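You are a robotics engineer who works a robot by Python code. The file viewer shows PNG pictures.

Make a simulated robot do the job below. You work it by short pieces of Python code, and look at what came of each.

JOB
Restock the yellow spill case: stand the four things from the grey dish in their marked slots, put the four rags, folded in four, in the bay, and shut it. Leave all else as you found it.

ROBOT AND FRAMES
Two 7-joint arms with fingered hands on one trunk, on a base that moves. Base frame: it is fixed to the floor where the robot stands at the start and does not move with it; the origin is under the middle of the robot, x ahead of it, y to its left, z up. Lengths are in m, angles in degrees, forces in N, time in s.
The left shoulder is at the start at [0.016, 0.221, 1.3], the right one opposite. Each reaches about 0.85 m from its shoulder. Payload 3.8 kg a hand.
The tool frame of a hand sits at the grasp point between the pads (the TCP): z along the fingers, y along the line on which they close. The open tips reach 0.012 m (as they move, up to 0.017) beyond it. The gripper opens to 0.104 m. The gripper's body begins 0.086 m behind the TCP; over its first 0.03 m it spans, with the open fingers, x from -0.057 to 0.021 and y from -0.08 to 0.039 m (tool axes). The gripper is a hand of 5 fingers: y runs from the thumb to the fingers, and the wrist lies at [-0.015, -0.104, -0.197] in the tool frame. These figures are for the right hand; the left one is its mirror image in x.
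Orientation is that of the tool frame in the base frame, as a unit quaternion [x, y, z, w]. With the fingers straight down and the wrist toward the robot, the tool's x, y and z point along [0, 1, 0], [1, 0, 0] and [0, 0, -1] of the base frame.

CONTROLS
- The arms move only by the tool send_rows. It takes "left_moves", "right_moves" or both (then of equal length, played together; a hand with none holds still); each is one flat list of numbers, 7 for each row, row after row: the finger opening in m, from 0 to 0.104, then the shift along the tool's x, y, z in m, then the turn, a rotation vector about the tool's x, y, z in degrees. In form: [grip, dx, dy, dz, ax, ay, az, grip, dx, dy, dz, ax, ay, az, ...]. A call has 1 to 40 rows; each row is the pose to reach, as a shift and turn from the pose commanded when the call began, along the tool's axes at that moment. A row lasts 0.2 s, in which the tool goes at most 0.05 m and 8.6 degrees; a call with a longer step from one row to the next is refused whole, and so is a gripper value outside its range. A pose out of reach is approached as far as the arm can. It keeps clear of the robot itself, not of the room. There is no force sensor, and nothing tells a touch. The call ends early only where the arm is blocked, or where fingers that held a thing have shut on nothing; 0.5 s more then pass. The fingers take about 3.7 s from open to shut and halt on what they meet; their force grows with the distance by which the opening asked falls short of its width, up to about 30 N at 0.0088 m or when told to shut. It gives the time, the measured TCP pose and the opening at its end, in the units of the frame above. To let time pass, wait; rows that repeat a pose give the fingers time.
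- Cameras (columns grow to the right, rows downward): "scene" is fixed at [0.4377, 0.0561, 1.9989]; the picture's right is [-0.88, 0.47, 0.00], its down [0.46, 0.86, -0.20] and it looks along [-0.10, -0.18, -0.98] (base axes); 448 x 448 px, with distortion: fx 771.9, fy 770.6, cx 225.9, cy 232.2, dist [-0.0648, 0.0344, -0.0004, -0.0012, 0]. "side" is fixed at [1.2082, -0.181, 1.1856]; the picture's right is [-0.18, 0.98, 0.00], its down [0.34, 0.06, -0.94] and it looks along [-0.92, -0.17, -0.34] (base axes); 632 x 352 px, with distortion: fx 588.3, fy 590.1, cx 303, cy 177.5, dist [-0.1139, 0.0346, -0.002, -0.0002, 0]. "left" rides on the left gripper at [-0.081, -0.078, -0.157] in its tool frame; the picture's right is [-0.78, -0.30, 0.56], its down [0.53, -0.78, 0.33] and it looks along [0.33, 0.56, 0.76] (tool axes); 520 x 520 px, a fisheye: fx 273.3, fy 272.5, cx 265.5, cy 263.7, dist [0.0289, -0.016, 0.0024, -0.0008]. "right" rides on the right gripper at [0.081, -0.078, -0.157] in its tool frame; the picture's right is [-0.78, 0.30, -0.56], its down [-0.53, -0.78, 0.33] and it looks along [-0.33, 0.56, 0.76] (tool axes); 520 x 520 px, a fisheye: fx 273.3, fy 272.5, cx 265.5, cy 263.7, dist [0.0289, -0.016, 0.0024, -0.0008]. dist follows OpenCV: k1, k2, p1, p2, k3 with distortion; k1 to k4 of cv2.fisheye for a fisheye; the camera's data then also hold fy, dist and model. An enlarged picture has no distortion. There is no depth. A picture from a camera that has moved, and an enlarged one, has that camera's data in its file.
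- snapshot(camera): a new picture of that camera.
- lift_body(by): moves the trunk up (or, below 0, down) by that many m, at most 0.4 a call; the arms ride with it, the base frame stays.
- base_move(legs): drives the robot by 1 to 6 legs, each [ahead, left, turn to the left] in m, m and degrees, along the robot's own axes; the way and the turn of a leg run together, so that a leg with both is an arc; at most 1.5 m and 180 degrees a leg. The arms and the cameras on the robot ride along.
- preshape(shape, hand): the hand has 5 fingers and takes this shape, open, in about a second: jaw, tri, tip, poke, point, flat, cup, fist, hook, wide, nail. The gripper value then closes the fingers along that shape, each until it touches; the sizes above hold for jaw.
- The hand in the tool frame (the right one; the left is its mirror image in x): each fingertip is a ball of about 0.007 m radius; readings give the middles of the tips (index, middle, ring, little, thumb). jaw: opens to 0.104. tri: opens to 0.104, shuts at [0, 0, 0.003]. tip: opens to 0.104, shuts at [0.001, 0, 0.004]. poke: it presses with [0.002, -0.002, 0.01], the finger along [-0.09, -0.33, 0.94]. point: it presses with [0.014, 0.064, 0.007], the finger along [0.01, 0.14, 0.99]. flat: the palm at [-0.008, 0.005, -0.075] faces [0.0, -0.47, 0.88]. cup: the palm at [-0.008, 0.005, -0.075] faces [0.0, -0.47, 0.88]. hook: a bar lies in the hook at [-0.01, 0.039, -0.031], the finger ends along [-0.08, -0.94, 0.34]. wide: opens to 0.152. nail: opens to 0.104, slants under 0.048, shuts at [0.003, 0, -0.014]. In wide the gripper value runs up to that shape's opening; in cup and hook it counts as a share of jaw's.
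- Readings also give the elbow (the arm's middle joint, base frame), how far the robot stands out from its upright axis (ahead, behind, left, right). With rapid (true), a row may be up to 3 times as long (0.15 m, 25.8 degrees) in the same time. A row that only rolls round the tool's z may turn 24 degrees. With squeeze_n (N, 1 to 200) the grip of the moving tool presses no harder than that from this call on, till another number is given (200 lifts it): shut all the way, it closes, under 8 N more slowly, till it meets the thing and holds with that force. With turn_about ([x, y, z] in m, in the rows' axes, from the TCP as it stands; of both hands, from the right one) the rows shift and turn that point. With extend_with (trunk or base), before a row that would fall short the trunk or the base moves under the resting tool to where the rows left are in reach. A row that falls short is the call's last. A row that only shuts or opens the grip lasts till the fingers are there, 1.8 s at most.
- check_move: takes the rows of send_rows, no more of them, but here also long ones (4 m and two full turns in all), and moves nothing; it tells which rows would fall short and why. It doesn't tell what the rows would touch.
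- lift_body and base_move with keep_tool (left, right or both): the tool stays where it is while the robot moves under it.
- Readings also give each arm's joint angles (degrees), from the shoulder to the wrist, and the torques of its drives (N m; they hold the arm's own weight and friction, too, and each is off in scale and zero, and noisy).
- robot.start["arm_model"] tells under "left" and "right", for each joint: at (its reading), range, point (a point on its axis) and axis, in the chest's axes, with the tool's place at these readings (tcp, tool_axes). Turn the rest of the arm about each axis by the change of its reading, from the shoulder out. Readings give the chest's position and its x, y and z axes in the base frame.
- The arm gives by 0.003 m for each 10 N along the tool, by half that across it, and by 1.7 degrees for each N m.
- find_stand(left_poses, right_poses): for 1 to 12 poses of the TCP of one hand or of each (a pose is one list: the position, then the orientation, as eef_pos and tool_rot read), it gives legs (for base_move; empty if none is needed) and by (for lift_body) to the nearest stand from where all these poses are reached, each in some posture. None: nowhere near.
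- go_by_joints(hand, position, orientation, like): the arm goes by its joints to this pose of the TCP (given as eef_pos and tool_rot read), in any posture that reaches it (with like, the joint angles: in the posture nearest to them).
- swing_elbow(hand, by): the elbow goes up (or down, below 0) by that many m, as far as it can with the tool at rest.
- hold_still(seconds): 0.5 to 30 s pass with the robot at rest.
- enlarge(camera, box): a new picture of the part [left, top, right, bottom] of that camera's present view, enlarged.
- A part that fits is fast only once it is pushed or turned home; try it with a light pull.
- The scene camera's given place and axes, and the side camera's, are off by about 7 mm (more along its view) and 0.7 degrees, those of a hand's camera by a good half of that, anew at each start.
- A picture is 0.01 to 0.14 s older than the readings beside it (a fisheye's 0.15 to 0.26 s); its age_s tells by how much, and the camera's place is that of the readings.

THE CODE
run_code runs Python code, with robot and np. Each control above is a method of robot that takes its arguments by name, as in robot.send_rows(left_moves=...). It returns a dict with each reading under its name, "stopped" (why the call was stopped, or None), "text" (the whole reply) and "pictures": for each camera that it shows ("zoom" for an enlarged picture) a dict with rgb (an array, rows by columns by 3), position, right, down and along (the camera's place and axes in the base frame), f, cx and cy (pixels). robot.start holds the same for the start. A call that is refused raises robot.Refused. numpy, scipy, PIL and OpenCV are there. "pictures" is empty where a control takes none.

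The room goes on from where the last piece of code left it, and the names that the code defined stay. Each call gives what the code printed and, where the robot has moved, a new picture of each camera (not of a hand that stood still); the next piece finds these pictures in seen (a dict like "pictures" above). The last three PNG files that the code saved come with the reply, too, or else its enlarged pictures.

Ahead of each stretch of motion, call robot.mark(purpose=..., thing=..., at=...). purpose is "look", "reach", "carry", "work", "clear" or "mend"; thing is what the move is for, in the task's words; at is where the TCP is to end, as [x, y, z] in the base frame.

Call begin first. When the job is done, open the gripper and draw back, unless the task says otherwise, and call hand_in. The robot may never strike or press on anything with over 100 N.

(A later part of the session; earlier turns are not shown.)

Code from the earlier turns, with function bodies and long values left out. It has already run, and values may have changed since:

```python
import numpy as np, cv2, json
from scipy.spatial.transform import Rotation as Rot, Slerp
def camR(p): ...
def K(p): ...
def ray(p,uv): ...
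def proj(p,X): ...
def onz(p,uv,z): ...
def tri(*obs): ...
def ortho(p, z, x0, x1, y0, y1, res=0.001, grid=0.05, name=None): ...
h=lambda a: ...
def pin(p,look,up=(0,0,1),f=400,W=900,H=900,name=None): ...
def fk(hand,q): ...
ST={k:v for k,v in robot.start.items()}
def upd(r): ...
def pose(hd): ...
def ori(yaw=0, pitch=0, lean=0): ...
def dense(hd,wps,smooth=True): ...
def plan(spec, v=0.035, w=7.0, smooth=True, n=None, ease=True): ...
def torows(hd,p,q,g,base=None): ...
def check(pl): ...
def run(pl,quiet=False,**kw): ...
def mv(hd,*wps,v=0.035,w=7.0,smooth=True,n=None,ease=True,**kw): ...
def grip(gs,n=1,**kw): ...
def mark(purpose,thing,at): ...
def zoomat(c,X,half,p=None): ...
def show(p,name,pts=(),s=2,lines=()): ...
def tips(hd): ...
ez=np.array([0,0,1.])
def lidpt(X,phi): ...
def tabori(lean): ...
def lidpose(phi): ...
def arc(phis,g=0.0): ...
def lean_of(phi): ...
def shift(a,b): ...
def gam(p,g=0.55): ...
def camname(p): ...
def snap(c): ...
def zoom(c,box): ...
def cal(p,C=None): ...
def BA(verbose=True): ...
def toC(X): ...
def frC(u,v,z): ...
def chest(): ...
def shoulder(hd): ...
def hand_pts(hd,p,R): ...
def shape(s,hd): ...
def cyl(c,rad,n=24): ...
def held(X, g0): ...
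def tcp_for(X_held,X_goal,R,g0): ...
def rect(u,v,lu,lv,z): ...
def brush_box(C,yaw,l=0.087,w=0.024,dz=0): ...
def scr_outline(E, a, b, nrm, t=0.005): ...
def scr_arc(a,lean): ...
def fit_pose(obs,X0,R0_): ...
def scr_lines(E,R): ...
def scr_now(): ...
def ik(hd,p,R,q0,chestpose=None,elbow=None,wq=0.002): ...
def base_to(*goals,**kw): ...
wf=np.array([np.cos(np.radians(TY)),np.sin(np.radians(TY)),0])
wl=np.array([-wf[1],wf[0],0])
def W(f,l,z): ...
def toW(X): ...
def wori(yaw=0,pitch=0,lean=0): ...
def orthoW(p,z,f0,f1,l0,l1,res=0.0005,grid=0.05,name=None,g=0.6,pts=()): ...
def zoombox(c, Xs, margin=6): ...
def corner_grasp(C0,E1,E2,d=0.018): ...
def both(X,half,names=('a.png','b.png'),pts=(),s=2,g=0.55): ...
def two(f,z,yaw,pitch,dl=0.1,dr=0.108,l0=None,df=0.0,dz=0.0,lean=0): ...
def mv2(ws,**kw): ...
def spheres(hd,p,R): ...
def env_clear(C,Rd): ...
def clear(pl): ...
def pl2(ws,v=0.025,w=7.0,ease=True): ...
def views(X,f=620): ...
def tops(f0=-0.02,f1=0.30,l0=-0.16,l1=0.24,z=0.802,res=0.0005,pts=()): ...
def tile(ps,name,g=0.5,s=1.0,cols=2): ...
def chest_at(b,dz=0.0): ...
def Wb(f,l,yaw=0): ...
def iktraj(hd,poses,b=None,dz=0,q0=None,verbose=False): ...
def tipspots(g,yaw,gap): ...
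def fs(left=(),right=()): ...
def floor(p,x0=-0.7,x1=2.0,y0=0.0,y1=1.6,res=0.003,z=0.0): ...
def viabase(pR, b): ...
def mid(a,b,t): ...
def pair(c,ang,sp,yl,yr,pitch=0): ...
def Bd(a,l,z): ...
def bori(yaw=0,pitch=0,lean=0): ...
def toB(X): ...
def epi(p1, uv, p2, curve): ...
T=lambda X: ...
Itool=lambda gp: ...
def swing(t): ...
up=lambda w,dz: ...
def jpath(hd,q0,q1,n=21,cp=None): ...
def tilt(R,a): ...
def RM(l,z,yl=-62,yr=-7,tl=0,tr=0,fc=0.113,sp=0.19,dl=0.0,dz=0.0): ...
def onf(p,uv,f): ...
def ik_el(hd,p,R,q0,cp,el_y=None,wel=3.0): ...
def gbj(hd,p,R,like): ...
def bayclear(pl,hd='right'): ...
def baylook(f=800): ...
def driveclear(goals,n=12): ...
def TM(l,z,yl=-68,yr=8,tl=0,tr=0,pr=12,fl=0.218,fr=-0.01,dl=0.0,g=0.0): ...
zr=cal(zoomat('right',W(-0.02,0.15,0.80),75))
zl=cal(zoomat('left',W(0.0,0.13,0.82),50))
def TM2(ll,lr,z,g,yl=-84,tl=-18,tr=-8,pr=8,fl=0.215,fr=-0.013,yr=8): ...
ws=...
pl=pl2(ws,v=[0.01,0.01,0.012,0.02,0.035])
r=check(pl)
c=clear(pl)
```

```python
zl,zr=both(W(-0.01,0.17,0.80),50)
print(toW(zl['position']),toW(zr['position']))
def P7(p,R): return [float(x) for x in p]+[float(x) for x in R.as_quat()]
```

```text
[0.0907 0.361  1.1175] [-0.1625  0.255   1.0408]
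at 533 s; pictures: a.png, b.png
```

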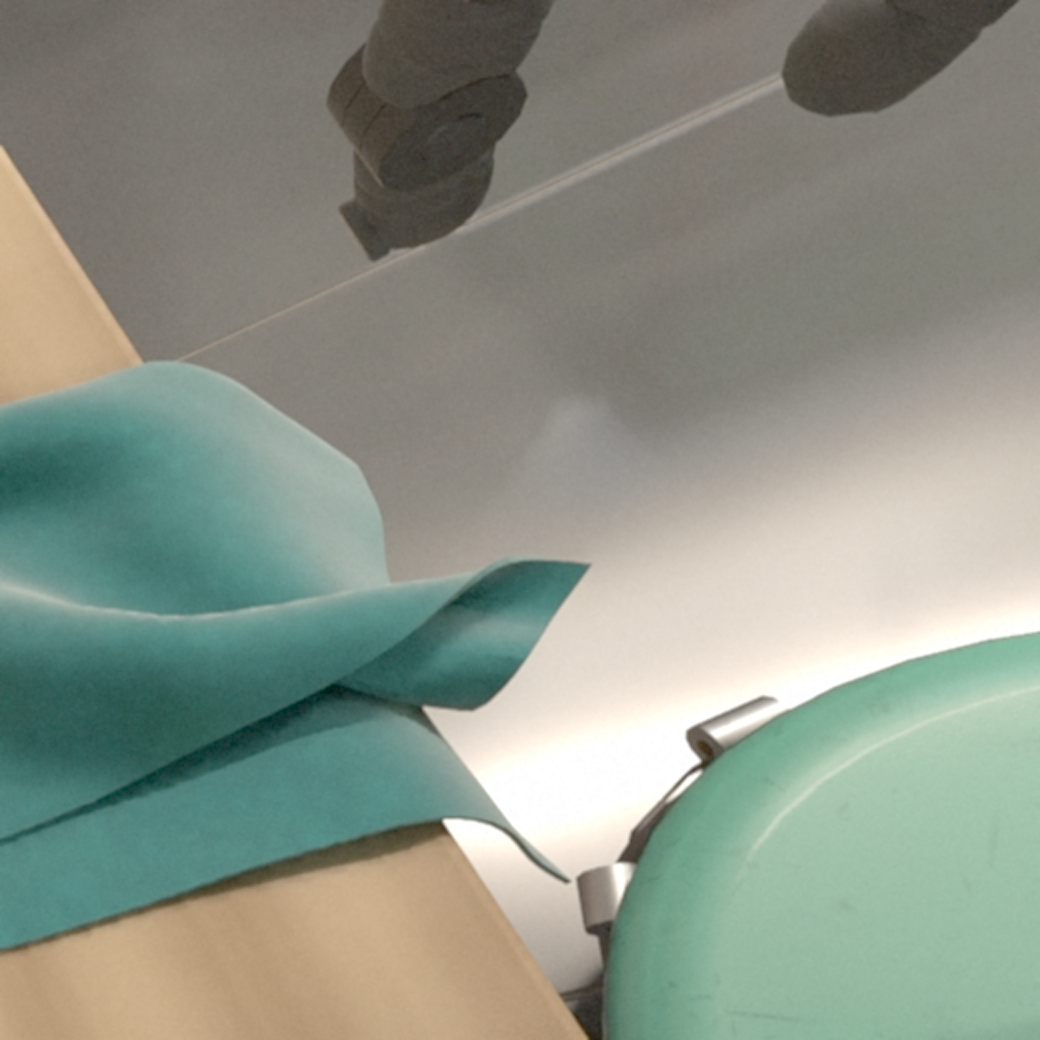

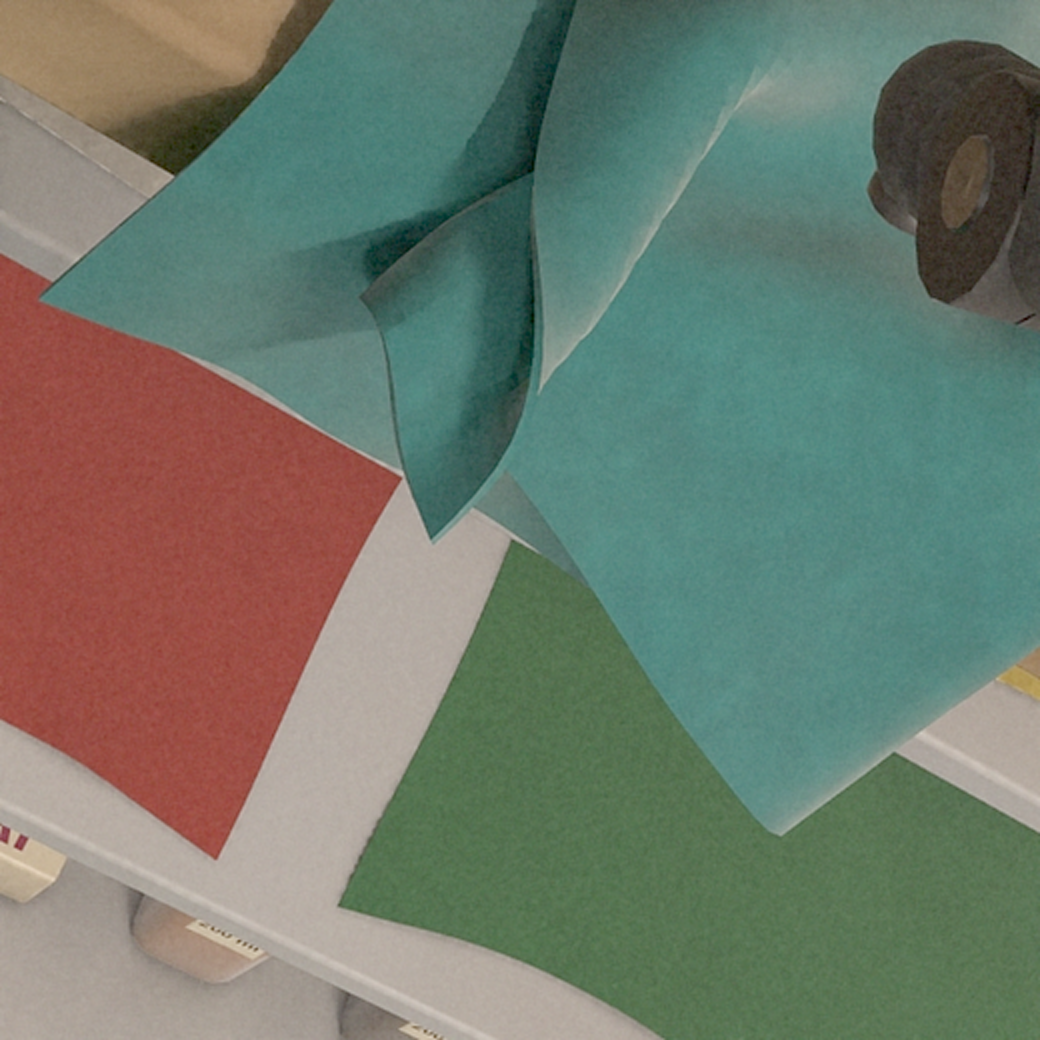

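```python
print(ST['stands out'],toB(np.array(ST['left_elbow'])),toB(pose('left')[0]),ST['chest position'])
BP2=Wb(-0.46,0.27,-5); print(BP2)
l0=0.16
x,y,th=ST['robot x, y, heading']
e=toB(np.array(ST['left_elbow'])); print('left elbow then',Rot.from_euler('z',BP2[2],degrees=True).apply(e)+[BP2[0],BP2[1],0])
poses=[(W(-0.05,l0,0.9),wori(0,40)),(W(-0.055,l0,0.84),wori(0,65)),(W(-0.05,l0,0.796),wori(0,80)),(W(-0.0065,l0,0.795),wori(0,80)),(W(-0.005,l0,0.826),wori(0,80)),(W(-0.04,l0,0.88),wori(0,55)),(W(-0.03,l0,0.93),wori(0,30)),(W(0.03,l0,0.90),wori(0,8)),(W(0.08,l0,0.838),wori(0,-18))]
for dz in (0,-0.04,-0.08):
    out,e,m=iktraj('right',poses,b=BP2,dz=dz); print(dz,e,m); print(np.array([o[0] for o in out]).round(0)[[2,3,6,8]])
sr=cal(snap('right')); print('rack post',[ (onz(sr,(39,241),0.0)).round(3) ])
```

```text
[0.56, 0.38, 0.5, 0.39] [0.1407 0.4218 1.1029] [0.5019 0.2161 0.9597] [1.1807, 0.5543, 1.2831]
(1.1801337315472553, 0.6422445739360401, -99.2)
left elbow then [1.574  0.4359 1.1029]
0 0.0 [57. 28. 75. 20. 48. 26. 15.]
[[  13.   12.  -72.   45. -116.  -88.  151.]
 [  18.    5.  -71.   32. -115.  -87.  157.]
 [  22.   44.  -66.  124.  -29.  -66.   79.]
 [  48.   14.  -56.   65.   32.  -72.   35.]]
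-0.04 0.0 [55. 38. 78. 15. 48. 32. 25.]
[[  10.   20.  -69.   64. -116.  -83.  143.]
 [  15.   16.  -68.   56. -115.  -80.  147.]
 [  22.   43.  -61.  129.  -24.  -69.   72.]
 [  48.   14.  -51.   71.   32.  -79.   35.]]
-0.08 0.0 [55. 38. 80. 10. 49. 30. 32.]
[[   8.   26.  -67.   77. -115.  -78.  137.]
 [  13.   22.  -66.   71. -114.  -76.  140.]
 [  24.   43.  -57.  134.  -18.  -74.   67.]
 [  49.   15.  -48.   75.   31.  -85.   34.]]
rack post [array([ 1.68 , -0.386,  0.   ])]
at 533 s; pictures: none, as the robot has not moved
```

```python
BP2=Wb(-0.45,0.27,-5)
mark('reach','teal rag',W(-0.02,l0,0.795)); r=base_to(BP2); print(r['stopped'],toW(pose('right')[0]),toW(pose('left')[0]),toW(np.r_[ST['robot x, y, heading'][:2],0]))
pl=plan({'right':[(W(-0.07,0.19,0.86),wori(8,55),0.055),(W(-0.052,l0,0.80),wori(0,78),0.062),(W(-0.035,l0,0.792),wori(0,80),0.062),(W(-0.018,l0,0.792),wori(0,80),0.062)]},v=[0.035,0.03,0.015,0.01],w=8)
r=check(pl); clear(pl)
P,Q,G=pl['right']
for p,q,g in list(zip(P,Q,G))[4:]: print(toW(p+q.apply([0,-(g/2+0.0075),0.004])),toW(p+q.apply([0,(g/2+0.0075),0.004])))
```

```text
base [1.179, 0.6277, -98.8] R [1.1721, 0.2839, 0.9243] L [1.3146, 0.1001, 0.9578]
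None [-0.102   0.2882  0.9243] [0.0708 0.4438 0.9578] [-0.4454  0.2699  0.    ]
right hand would fall short: row 7, 8, 9, 10, 11, 12 (row 7: the arm would meet the robot's body; short by 0.02 m and 6.0 degrees; the last pose is in reach with the trunk moved by -0.1 m; with extend_with the robot looks for a place from which the rows are in reach)
right fingertips at the last pose, as now bent (base frame): [[1.037, 0.203, 0.819], [1.033, 0.26, 0.798], [1.017, 0.268, 0.796], [1.005, 0.276, 0.795], [1.038, 0.213, 0.766]]
clear {'lid': 0.458, 'shelf': 0.486, 'wall': 0.661, 'case': 0.456, 'hands': 0.184}
[-0.089   0.1908  0.8344] [-0.048   0.1974  0.8896]
[-0.0798  0.1784  0.8121] [-0.0448  0.1825  0.8746]
[-0.0705  0.1672  0.7863] [-0.0431  0.1693  0.855 ]
[-0.0598  0.1606  0.7655] [-0.041   0.161   0.8394]
[-0.0463  0.1599  0.7555] [-0.0317  0.1599  0.8311]
[-0.0327  0.16    0.7534] [-0.0193  0.16    0.8292]
[-0.0236  0.16    0.7534] [-0.0102  0.16    0.8292]
[-0.0207  0.16    0.7534] [-0.0074  0.16    0.8292]
at 535 s; pictures: scene, right, left, side
```

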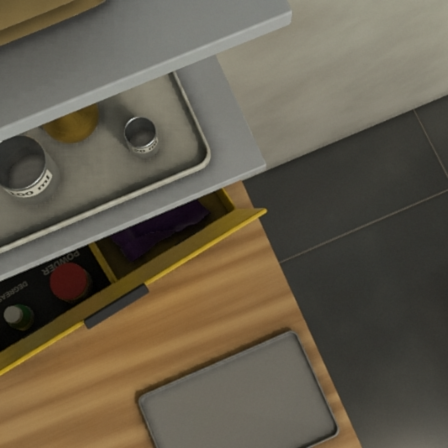

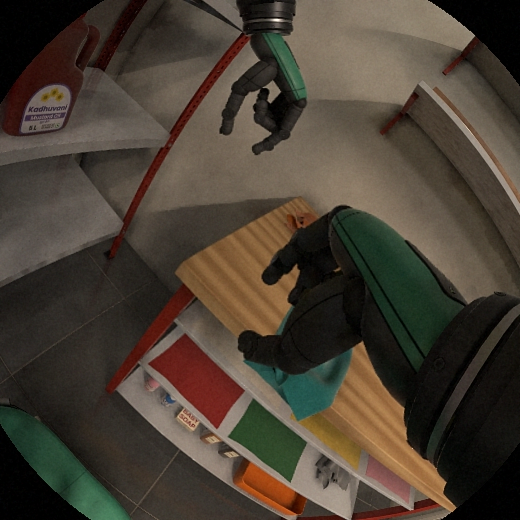

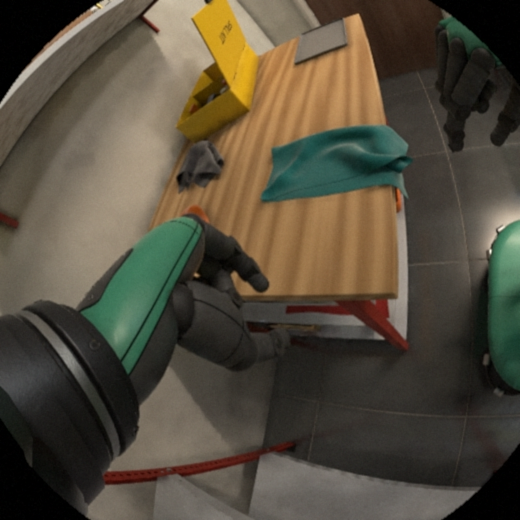

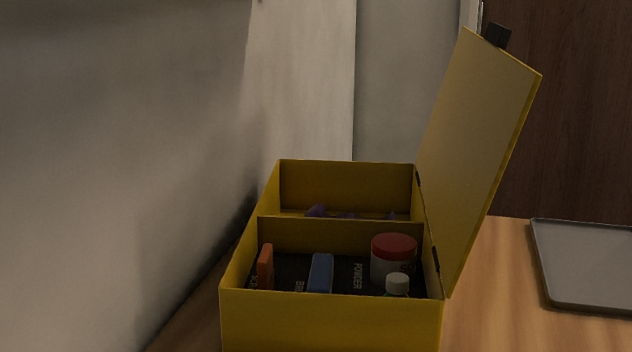

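```python
for yw,pt in [(12,80),(20,80),(12,72),(20,72),(0,70)]:
    pl=plan({'right':[(W(-0.065,0.18,0.86),wori(yw+4,52),0.055),(W(-0.05,l0-0.008,0.80),wori(yw,pt-2),0.062),(W(-0.035,l0-0.005,0.792),wori(yw,pt),0.062),(W(-0.0065,l0,0.795),wori(yw,pt),0.062),(W(-0.005,l0,0.826),wori(yw,pt),0.022)]},v=0.03,w=8)
    print(yw,pt); r=robot.check_move(right_moves=torows('right',*pl['right'])); print(r['text'].split('\n')[0])
r=fs(right=[(W(-0.05,l0,0.796),wori(0,80)),(W(-0.0065,l0,0.795),wori(0,80))])
```

```text
12 80
right hand would fall short: row 7, 8, 9 (row 7: the arm would meet the robot's body; short by 0.007 m and 2.0 degrees; another posture of the arm reaches the last pose; with extend_with the robot looks for a place from which the rows are in reach)
20 80
every row is in reach
12 72
right hand would fall short: row 7, 8 (row 7: the arm would meet the robot's body; short by 0.017 m and 4.0 degrees; another posture of the arm reaches the last pose; with extend_with the robot looks for a place from which the rows are in reach)
20 72
every row is in reach
0 70
right hand would fall short: row 7, 8, 9, 10, 11, 12, 13 (row 7: the arm would meet the robot's body; short by 0.019 m and 4.0 degrees; another posture of the arm reaches the last pose; with extend_with the robot looks for a place from which the rows are in reach)
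legs: []
by: -0.2
at 535 s; pictures: scene, side
```

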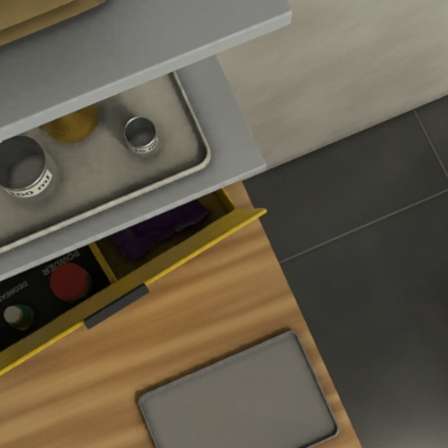

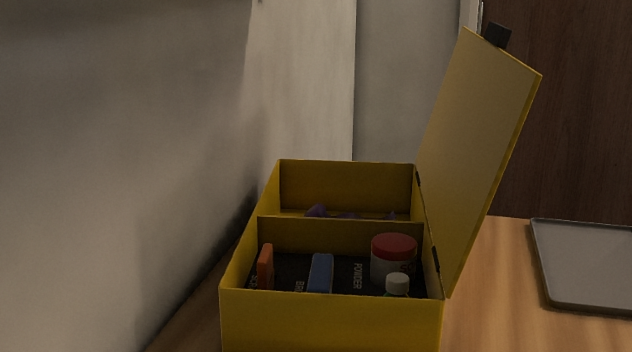

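```python
EY=22
def ER(th=0): return Rot.from_rotvec(wl*np.radians(th))*wori(EY,80)   # th>0 tips the fingers down and back
print(ER(80).apply([0,0,1])@wf,ER(80).apply([0,0,1])@ez)
pl=plan({'right':[(W(-0.068,0.18,0.86),wori(EY+2,52),0.055),(W(-0.052,l0-0.008,0.80),wori(EY,78),0.062),(W(-0.035,l0-0.003,0.791),ER(),0.062),(W(-0.0065,l0,0.792),ER(),0.062)]},v=[0.035,0.03,0.015,0.01],w=8)
r=check(pl); clear(pl)
if 'every row' in r['text']:
    mark('reach','teal rag',pl['right'][0][-1]); run(pl)
    zl,zr=both(W(-0.015,l0,0.79),45)
```

```text
-0.012452294248744772 -0.9293795300145621
every row is in reach
right fingertips at the last pose, as now bent (base frame): [[1.039, 0.192, 0.819], [1.014, 0.243, 0.798], [0.996, 0.245, 0.796], [0.982, 0.248, 0.795], [1.036, 0.201, 0.766]]
clear {'lid': 0.427, 'shelf': 0.486, 'wall': 0.649, 'case': 0.427, 'hands': 0.186}
right rows 13 at [1.037  0.2004 0.7936] err mm [-0.2  2.4  1.6] deg 0.2 grip 0.0602 elbow [0.959, 0.587, 0.9941] q [7.0, -1.5, -7.3, 34.8, -18.2, 78.6, 12.4]
at 538 s; pictures: scene, right, side, a.png, b.png
```

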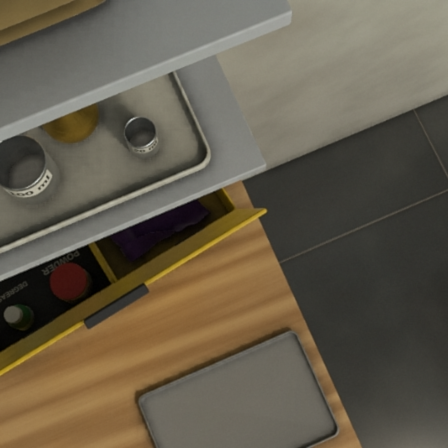

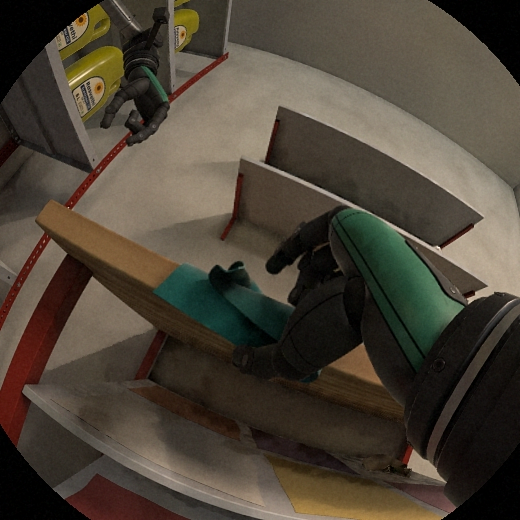

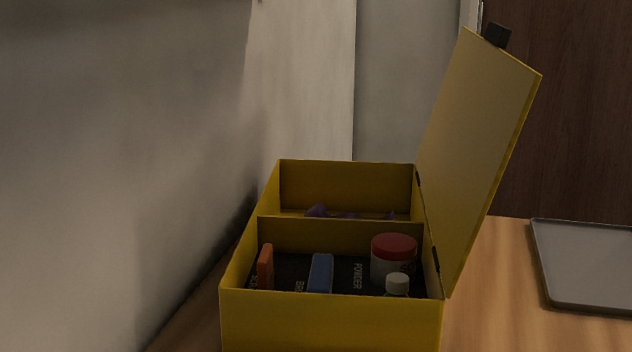

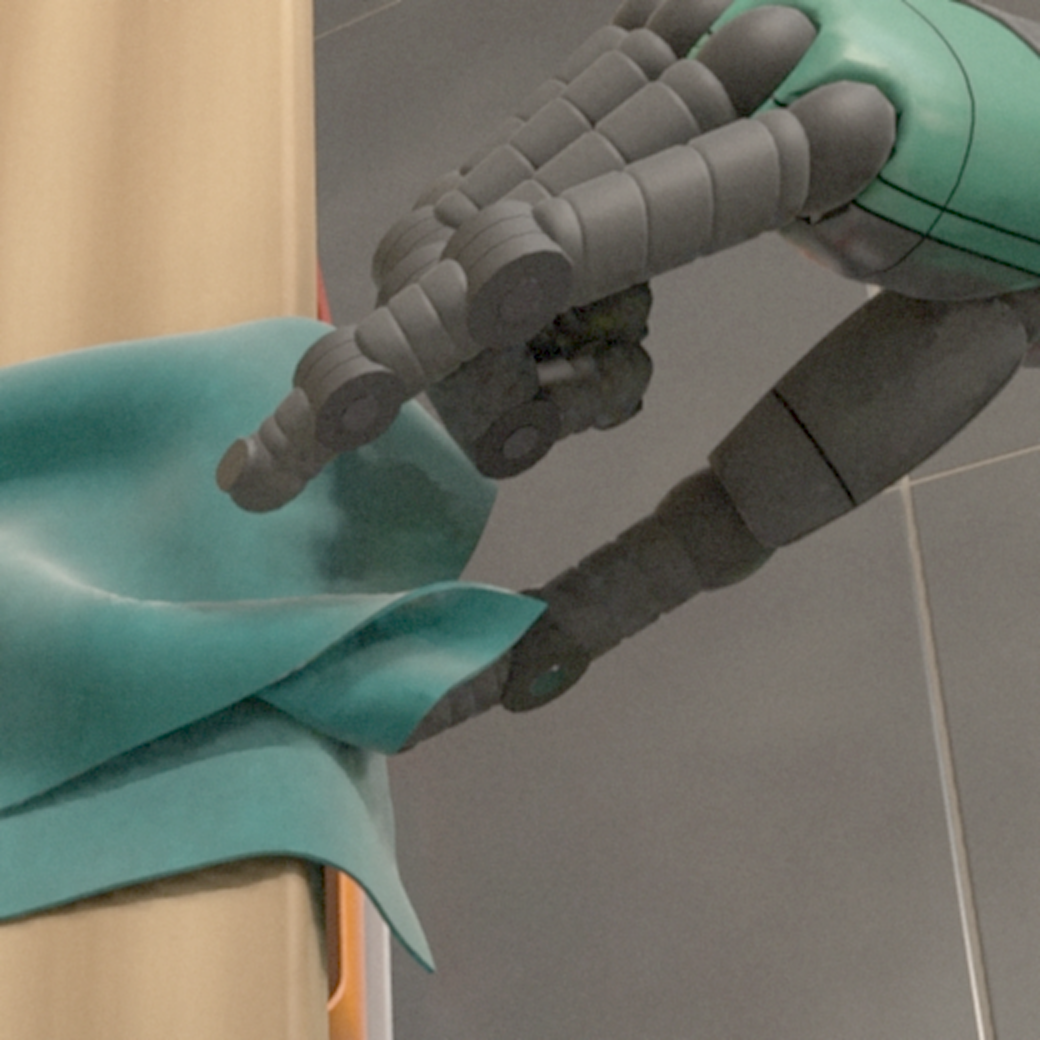

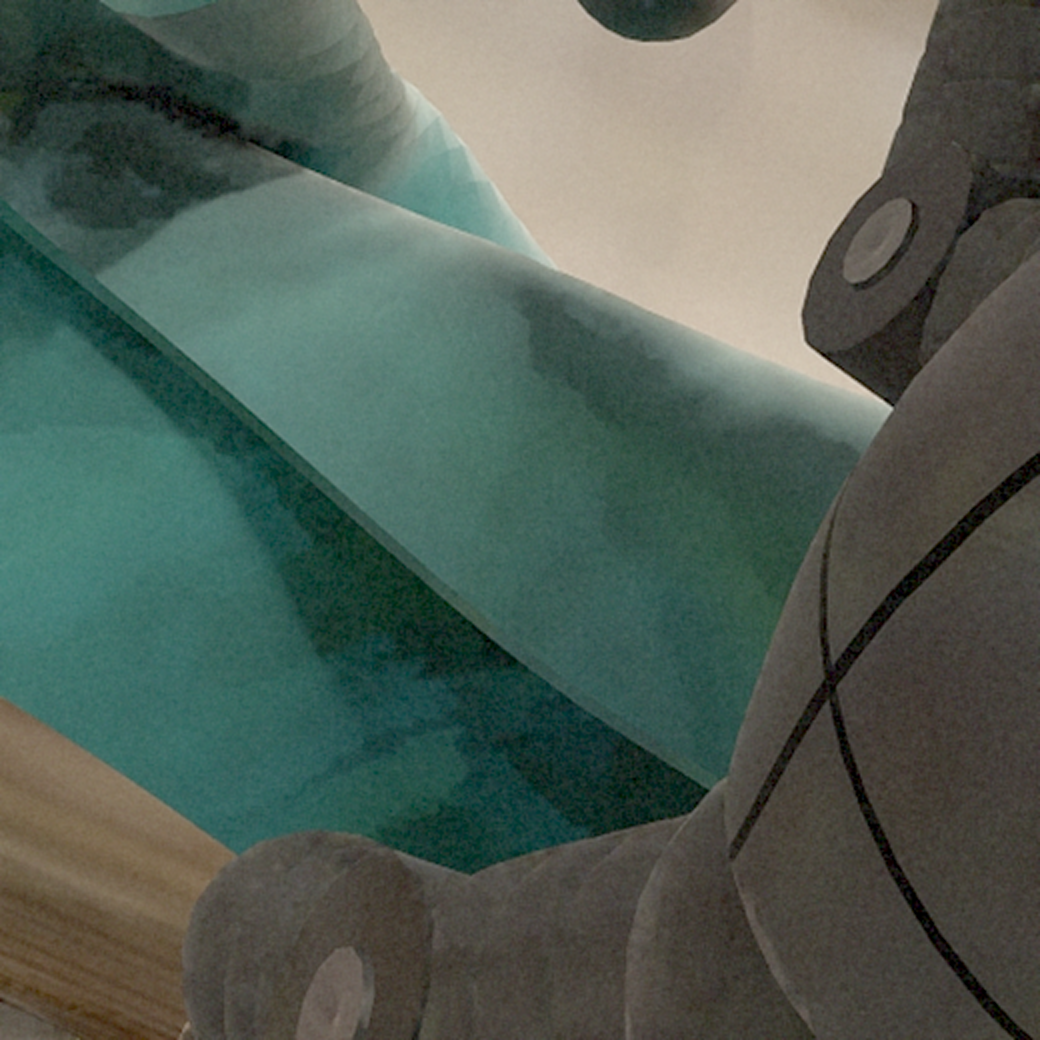

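```python
zr2=cal(zoomat('right',W(-0.012,0.19,0.78),55)); show(gam(zr2,0.5),'a.png',s=2,pts=[W(0,l,z) for l in (0.16,0.18,0.2,0.22) for z in (0.774,0.8)])
show(gam(zl,0.5),'b.png',s=2,pts=[W(0,l,z) for l in (0.16,0.19,0.22) for z in (0.774,0.8)]+[W(-0.01,l,0.775) for l in (0.16,0.19,0.22)])
print(toW(zl['position']),toW(zr2['position']),[toW(t) for t in tips('right')])
```

```text
[-0.0465  0.4815  1.1171] [-0.1952  0.1689  0.7398] [array([0.0013, 0.1634, 0.8317]), array([-0.0504,  0.1338,  0.7983]), array([-0.0511,  0.1158,  0.7959]), array([-0.0528,  0.1016,  0.7951]), array([-0.0121,  0.1594,  0.755 ])]
at 538 s; pictures: a.png, b.png
```

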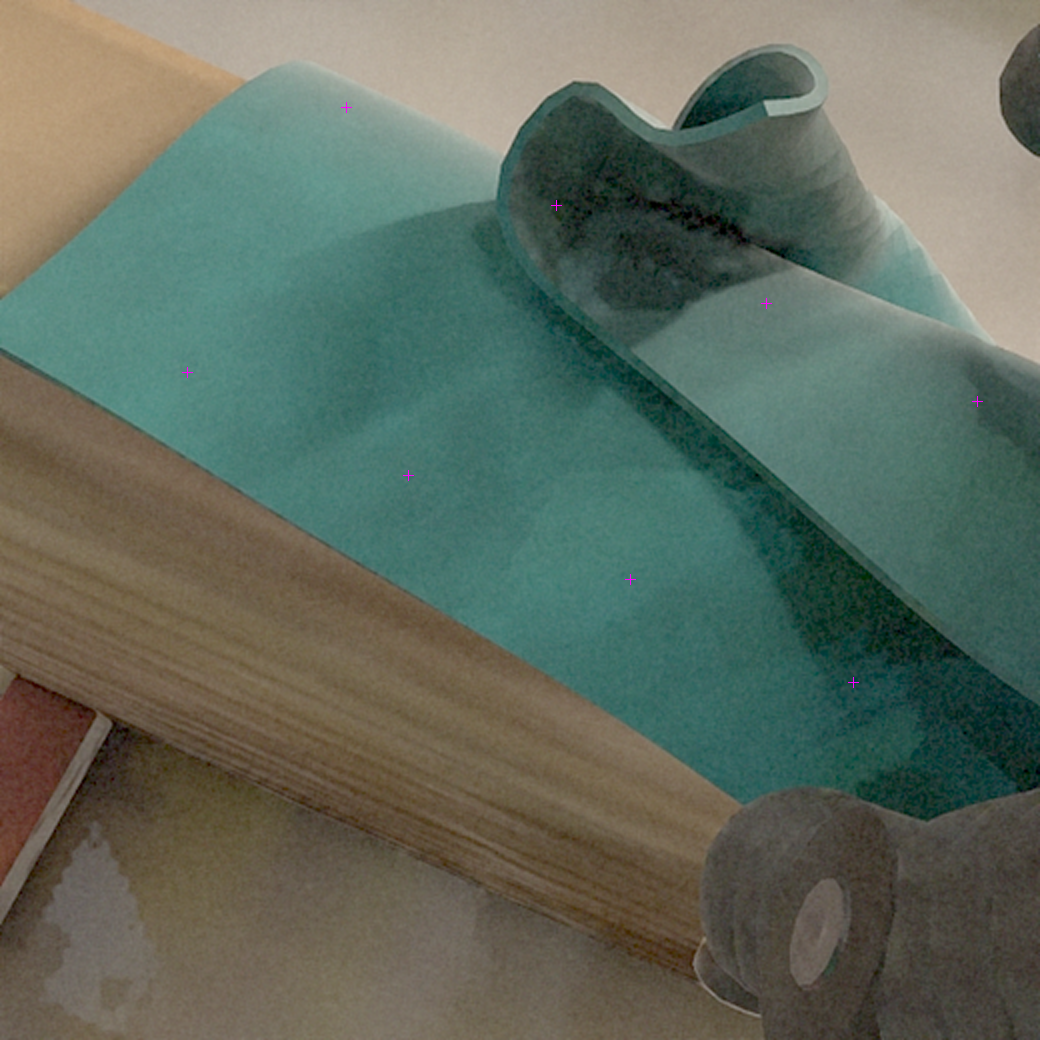

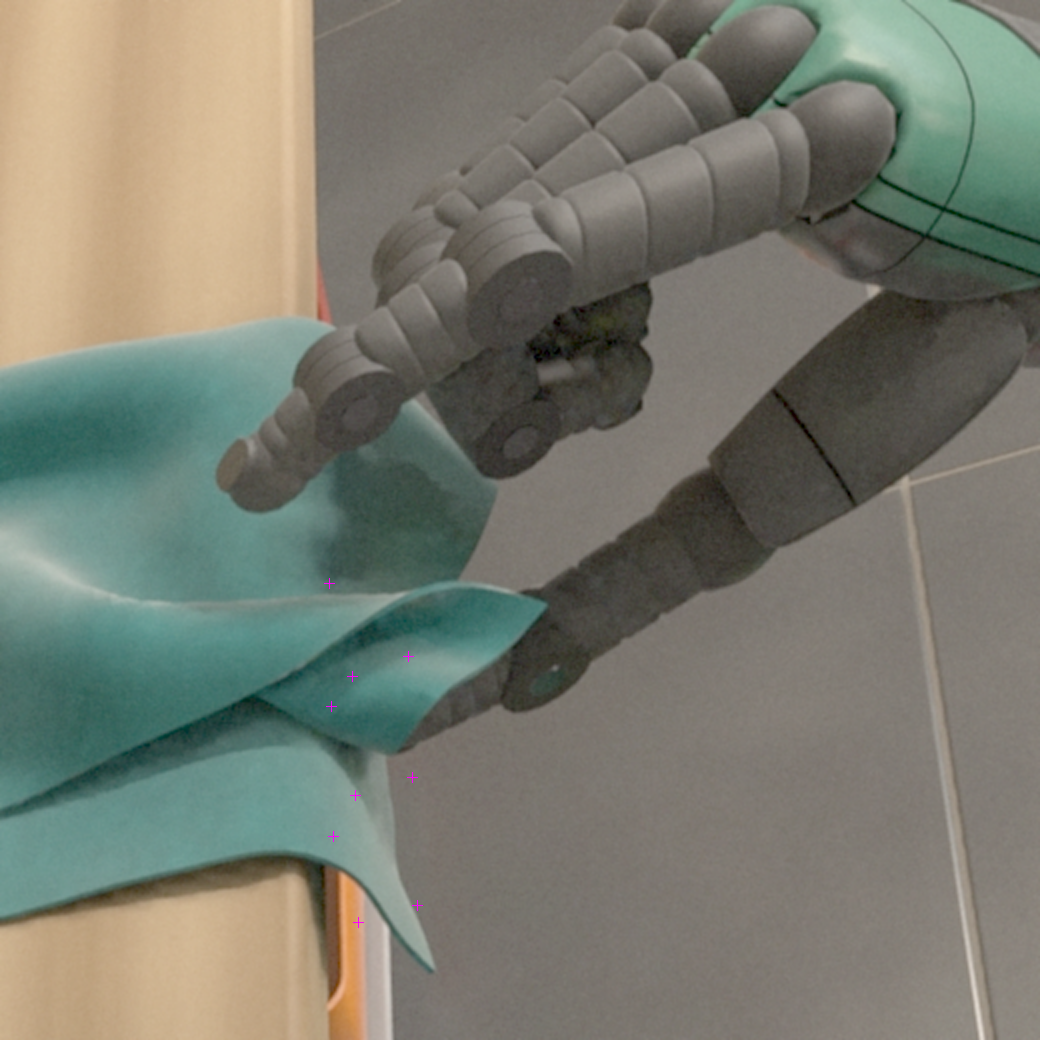

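```python
def TH(f,z,g,l,R): 
    return (W(f,l,z)-R.apply([0,-(g/2+0.0075),0.004]),R,g)
R0=ER()
wps=[TH(-0.005,0.750,0.064,l0,R0),TH(0.004,0.751,0.064,l0,R0),TH(0.005,0.7635,0.056,l0,R0),TH(-0.008,0.767,0.052,l0,R0),TH(-0.017,0.78,0.042,l0,R0),TH(-0.019,0.794,0.032,l0,R0),TH(-0.016,0.803,0.026,l0,R0)]
pl=plan({'right':wps},v=0.008); r=check(pl); print(len(pl['right'][0]))
if 'every row' in r['text']:
    mark('reach','teal rag',pl['right'][0][-1]); run(pl)
    zl,zr=both(W(-0.02,l0+0.01,0.81),45)
```

```text
every row is in reach
right fingertips at the last pose, as now bent (base frame): [[1.041, 0.197, 0.86], [1.015, 0.251, 0.828], [0.997, 0.253, 0.826], [0.983, 0.256, 0.825], [1.036, 0.211, 0.786]]
10
right rows 10 at [1.0378 0.2078 0.8231] err mm [ 0.  -0.1 -0.8] deg 0.2 grip 0.0287 elbow [0.9529, 0.638, 0.9889] q [-2.5, 1.8, -11.7, 54.3, -13.7, 68.7, 12.7]
at 540 s; pictures: scene, right, side, a.png, b.png
```

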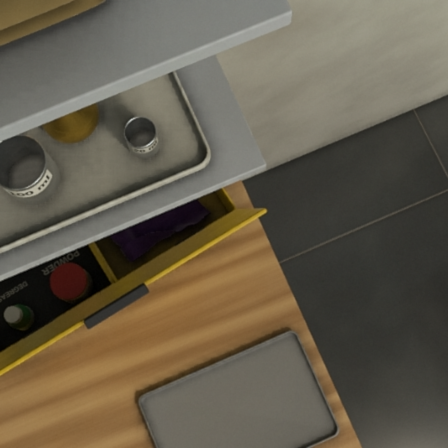

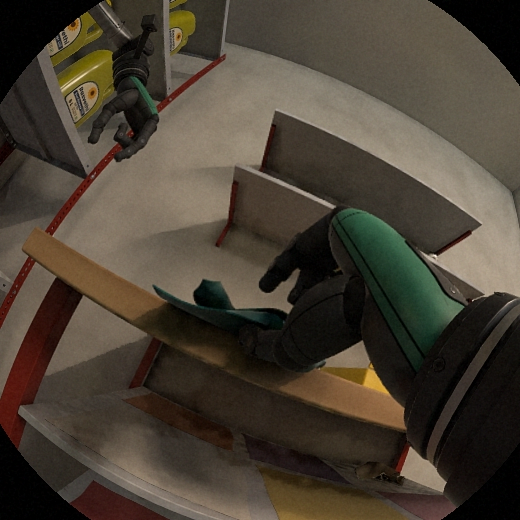

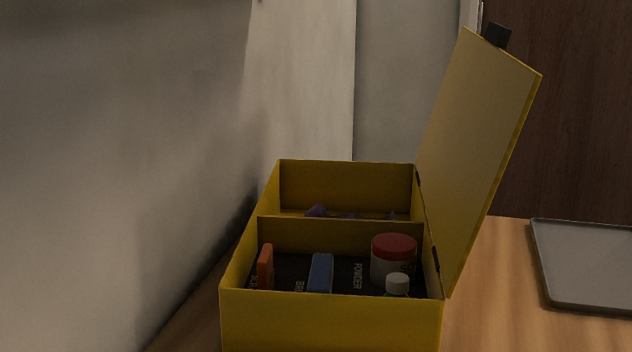

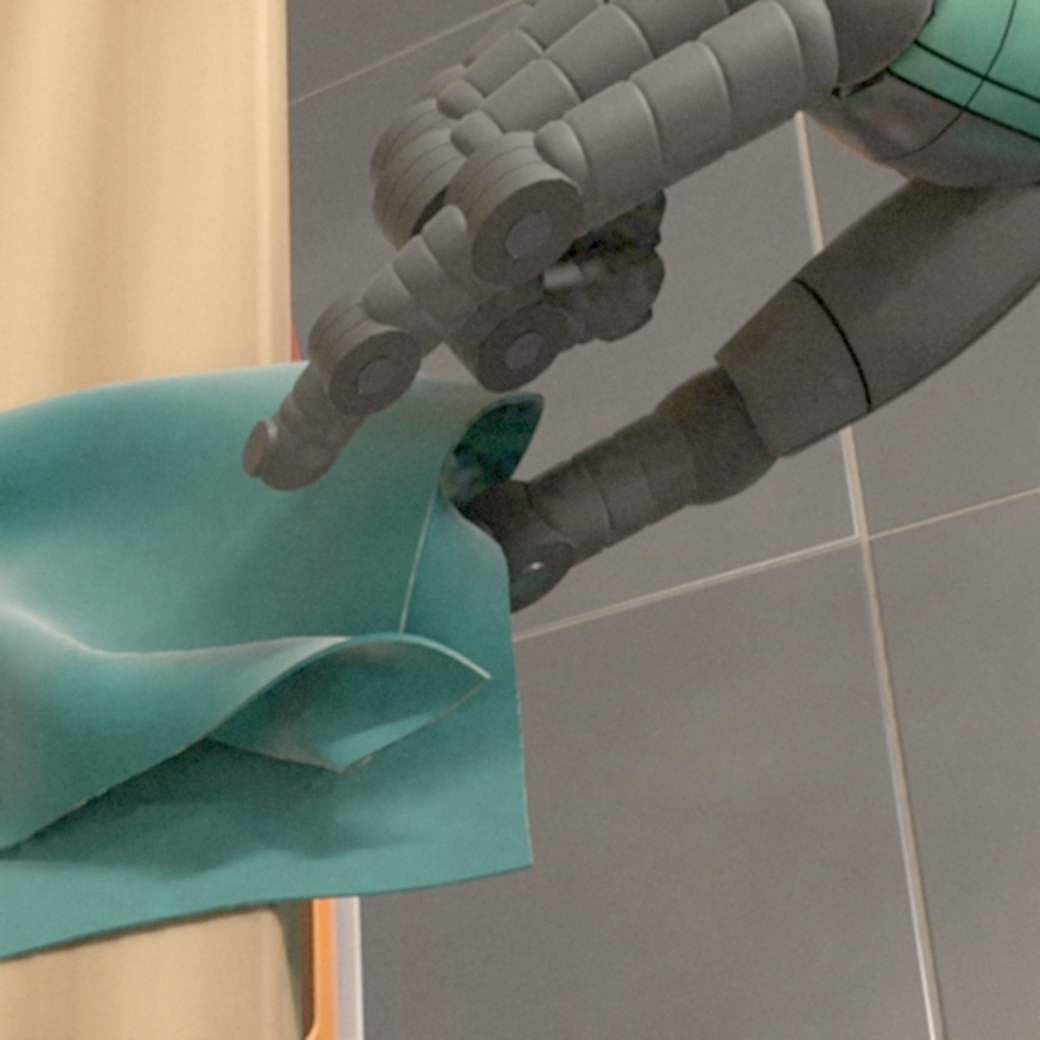

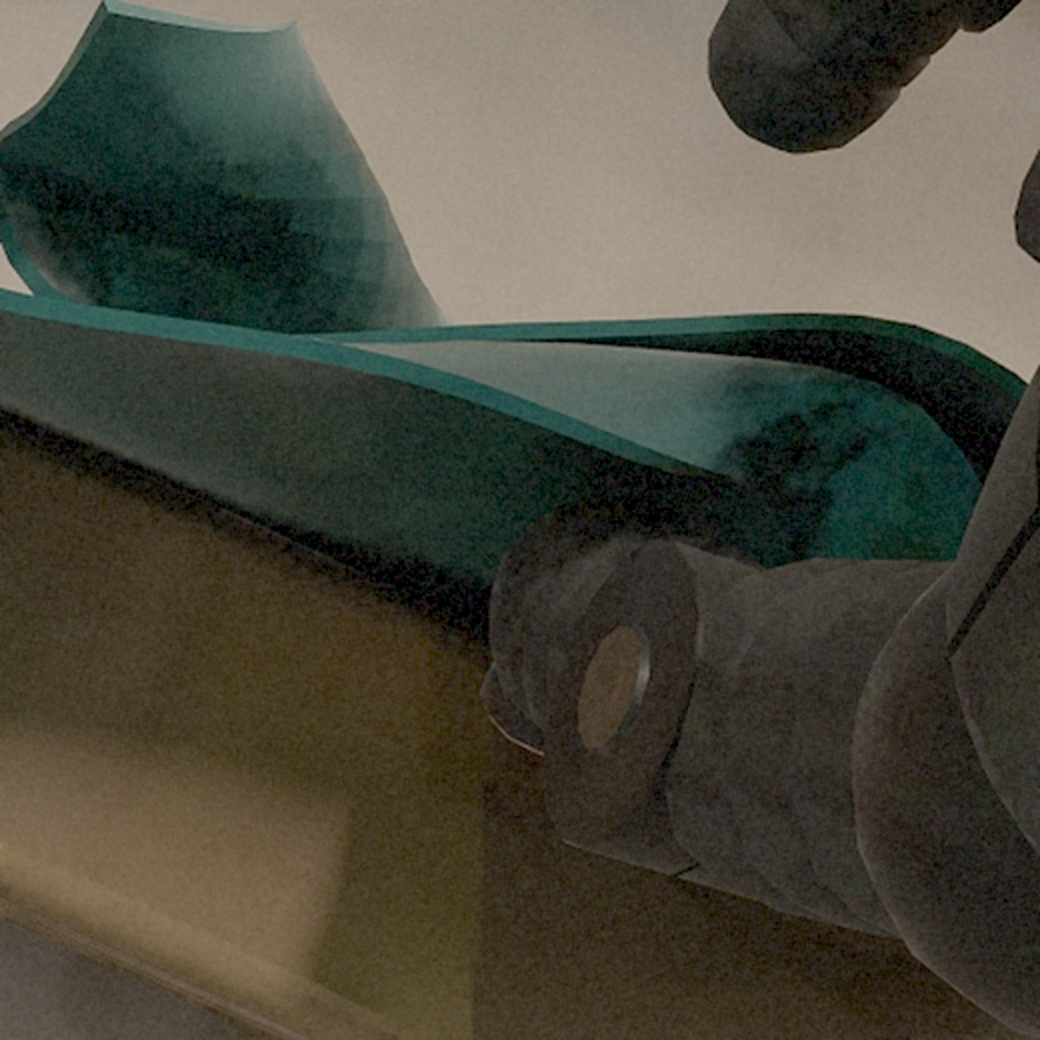

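```python
pl=plan({'right':[TH(-0.011,0.809,0.024,l0,R0),TH(-0.005,0.811,0.022,l0,R0)]},v=0.005); r=check(pl)
if 'every row' in r['text']:
    run(pl); zl0=cal(zoomat('left',W(-0.02,l0+0.01,0.81),45)); show(gam(zl0),'c.png',s=2)
    zr=cal(zoomat('right',W(-0.02,l0+0.01,0.81),45)); show(gam(zr),'b.png',s=2)
    print([toW(t) for t in tips('right')])
```

```text
every row is in reach
right fingertips at the last pose, as now bent (base frame): [[1.039, 0.19, 0.847], [1.014, 0.239, 0.835], [0.996, 0.243, 0.833], [0.982, 0.245, 0.833], [1.036, 0.197, 0.809]]
right rows 4 at [1.0366 0.1968 0.8303] err mm [-0.3 -0.4  0.4] deg 0.2 grip 0.0202 elbow [0.95, 0.632, 0.9888] q [-1.4, 2.1, -11.9, 54.9, -13.8, 67.4, 13.6]
[array([0.0009, 0.1626, 0.8476]), array([-0.0448,  0.1331,  0.8347]), array([-0.0484,  0.1147,  0.8329]), array([-0.0498,  0.1022,  0.8333]), array([-0.0056,  0.1591,  0.8102])]
at 542 s; pictures: scene, right, side, c.png, b.png
```

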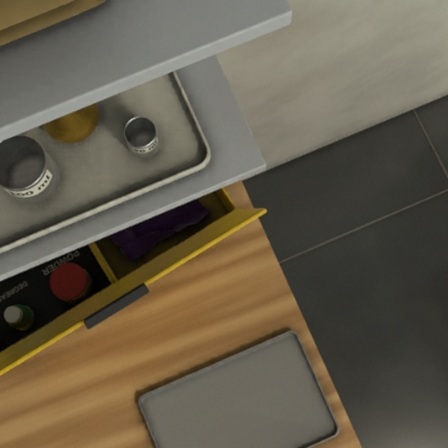

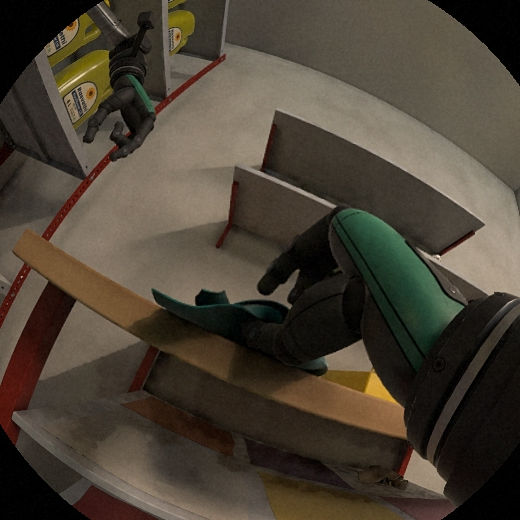

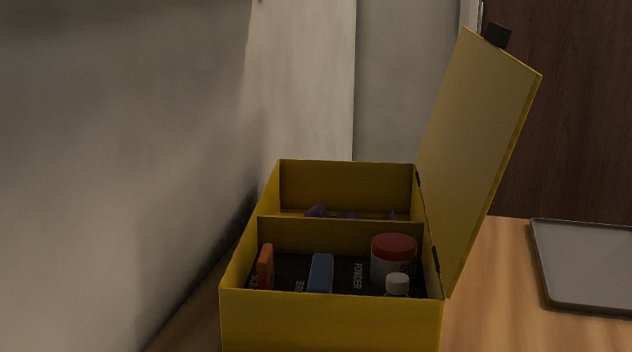

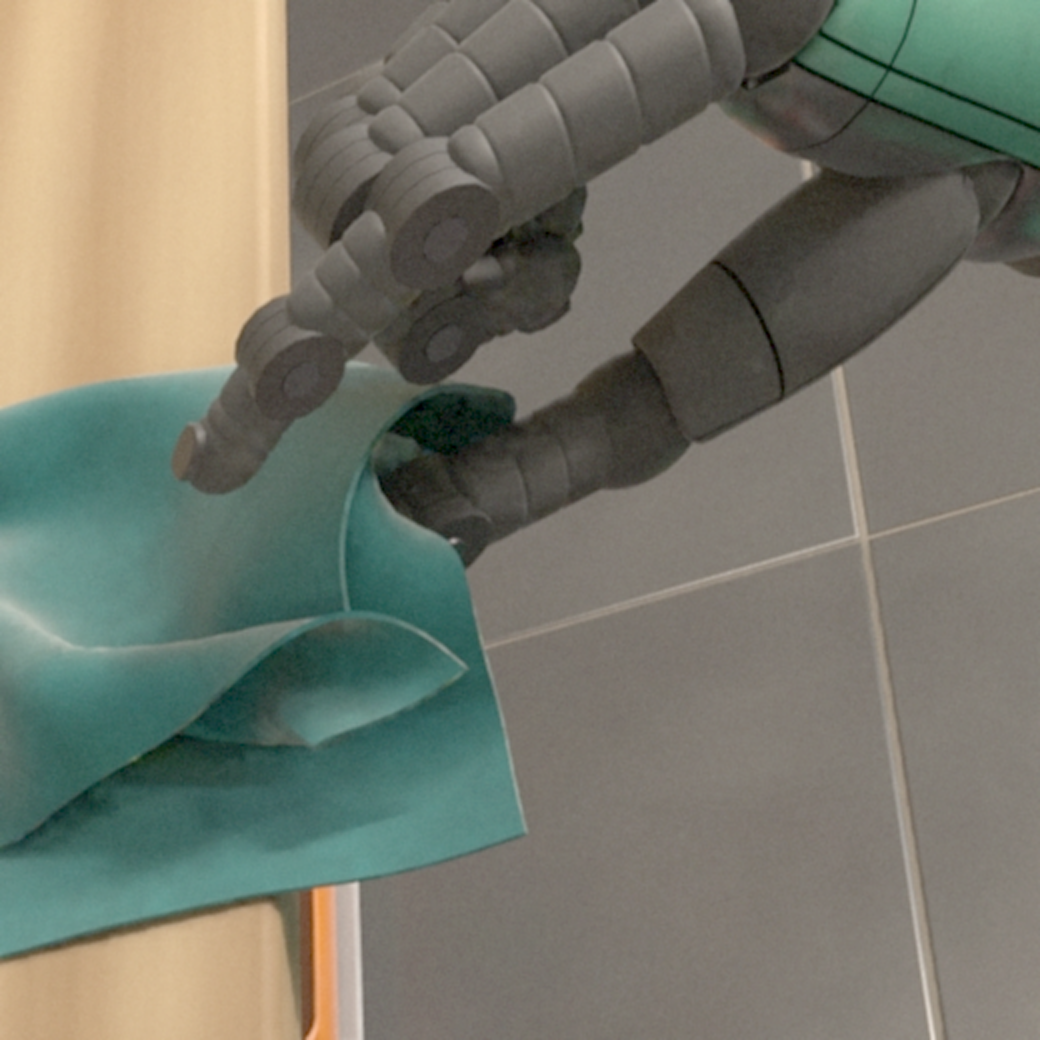

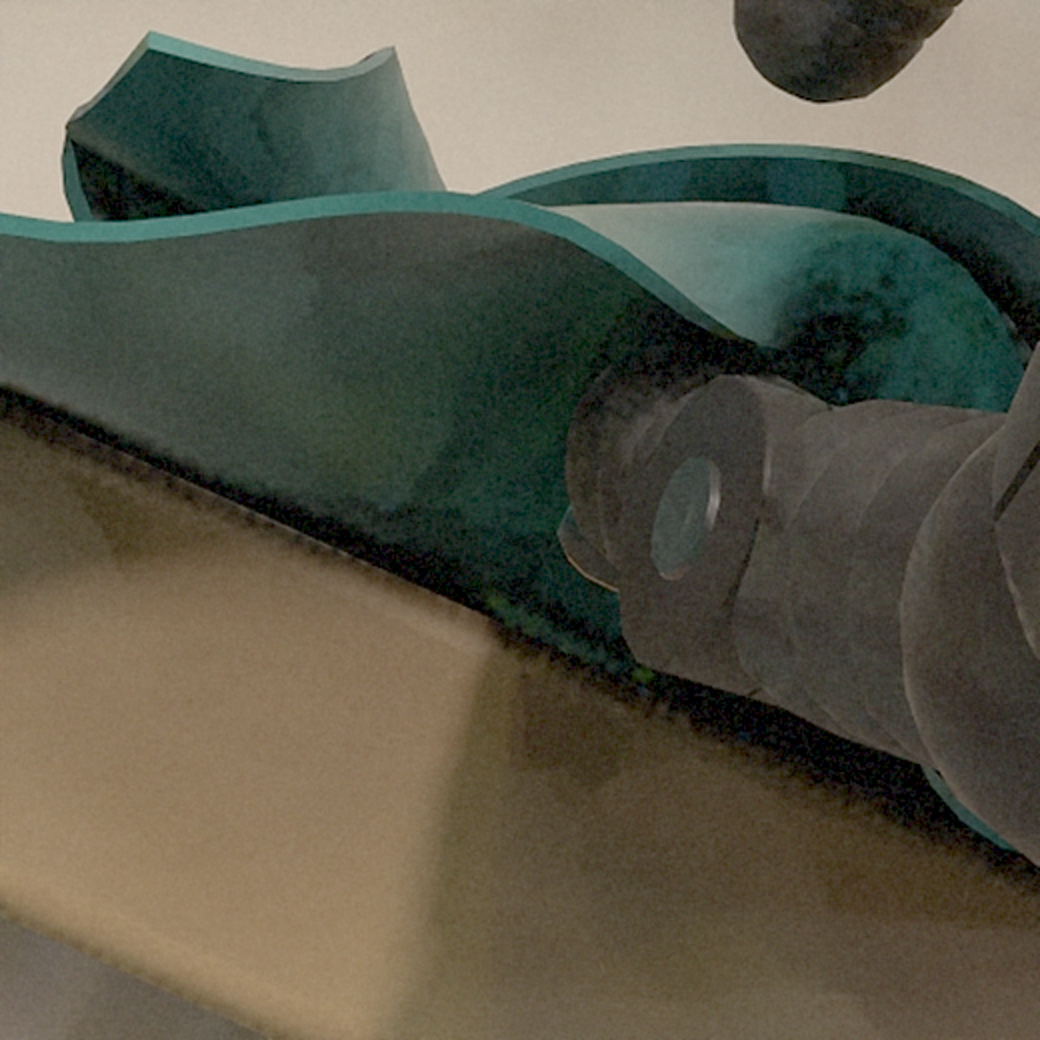

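```python
grip({'right':0.0},squeeze_n=8)
zl,zr=both(W(-0.012,l0+0.01,0.82),42)
```

```text
{'right': 0.0}
at 543 s; pictures: scene, right, side, a.png, b.png
```

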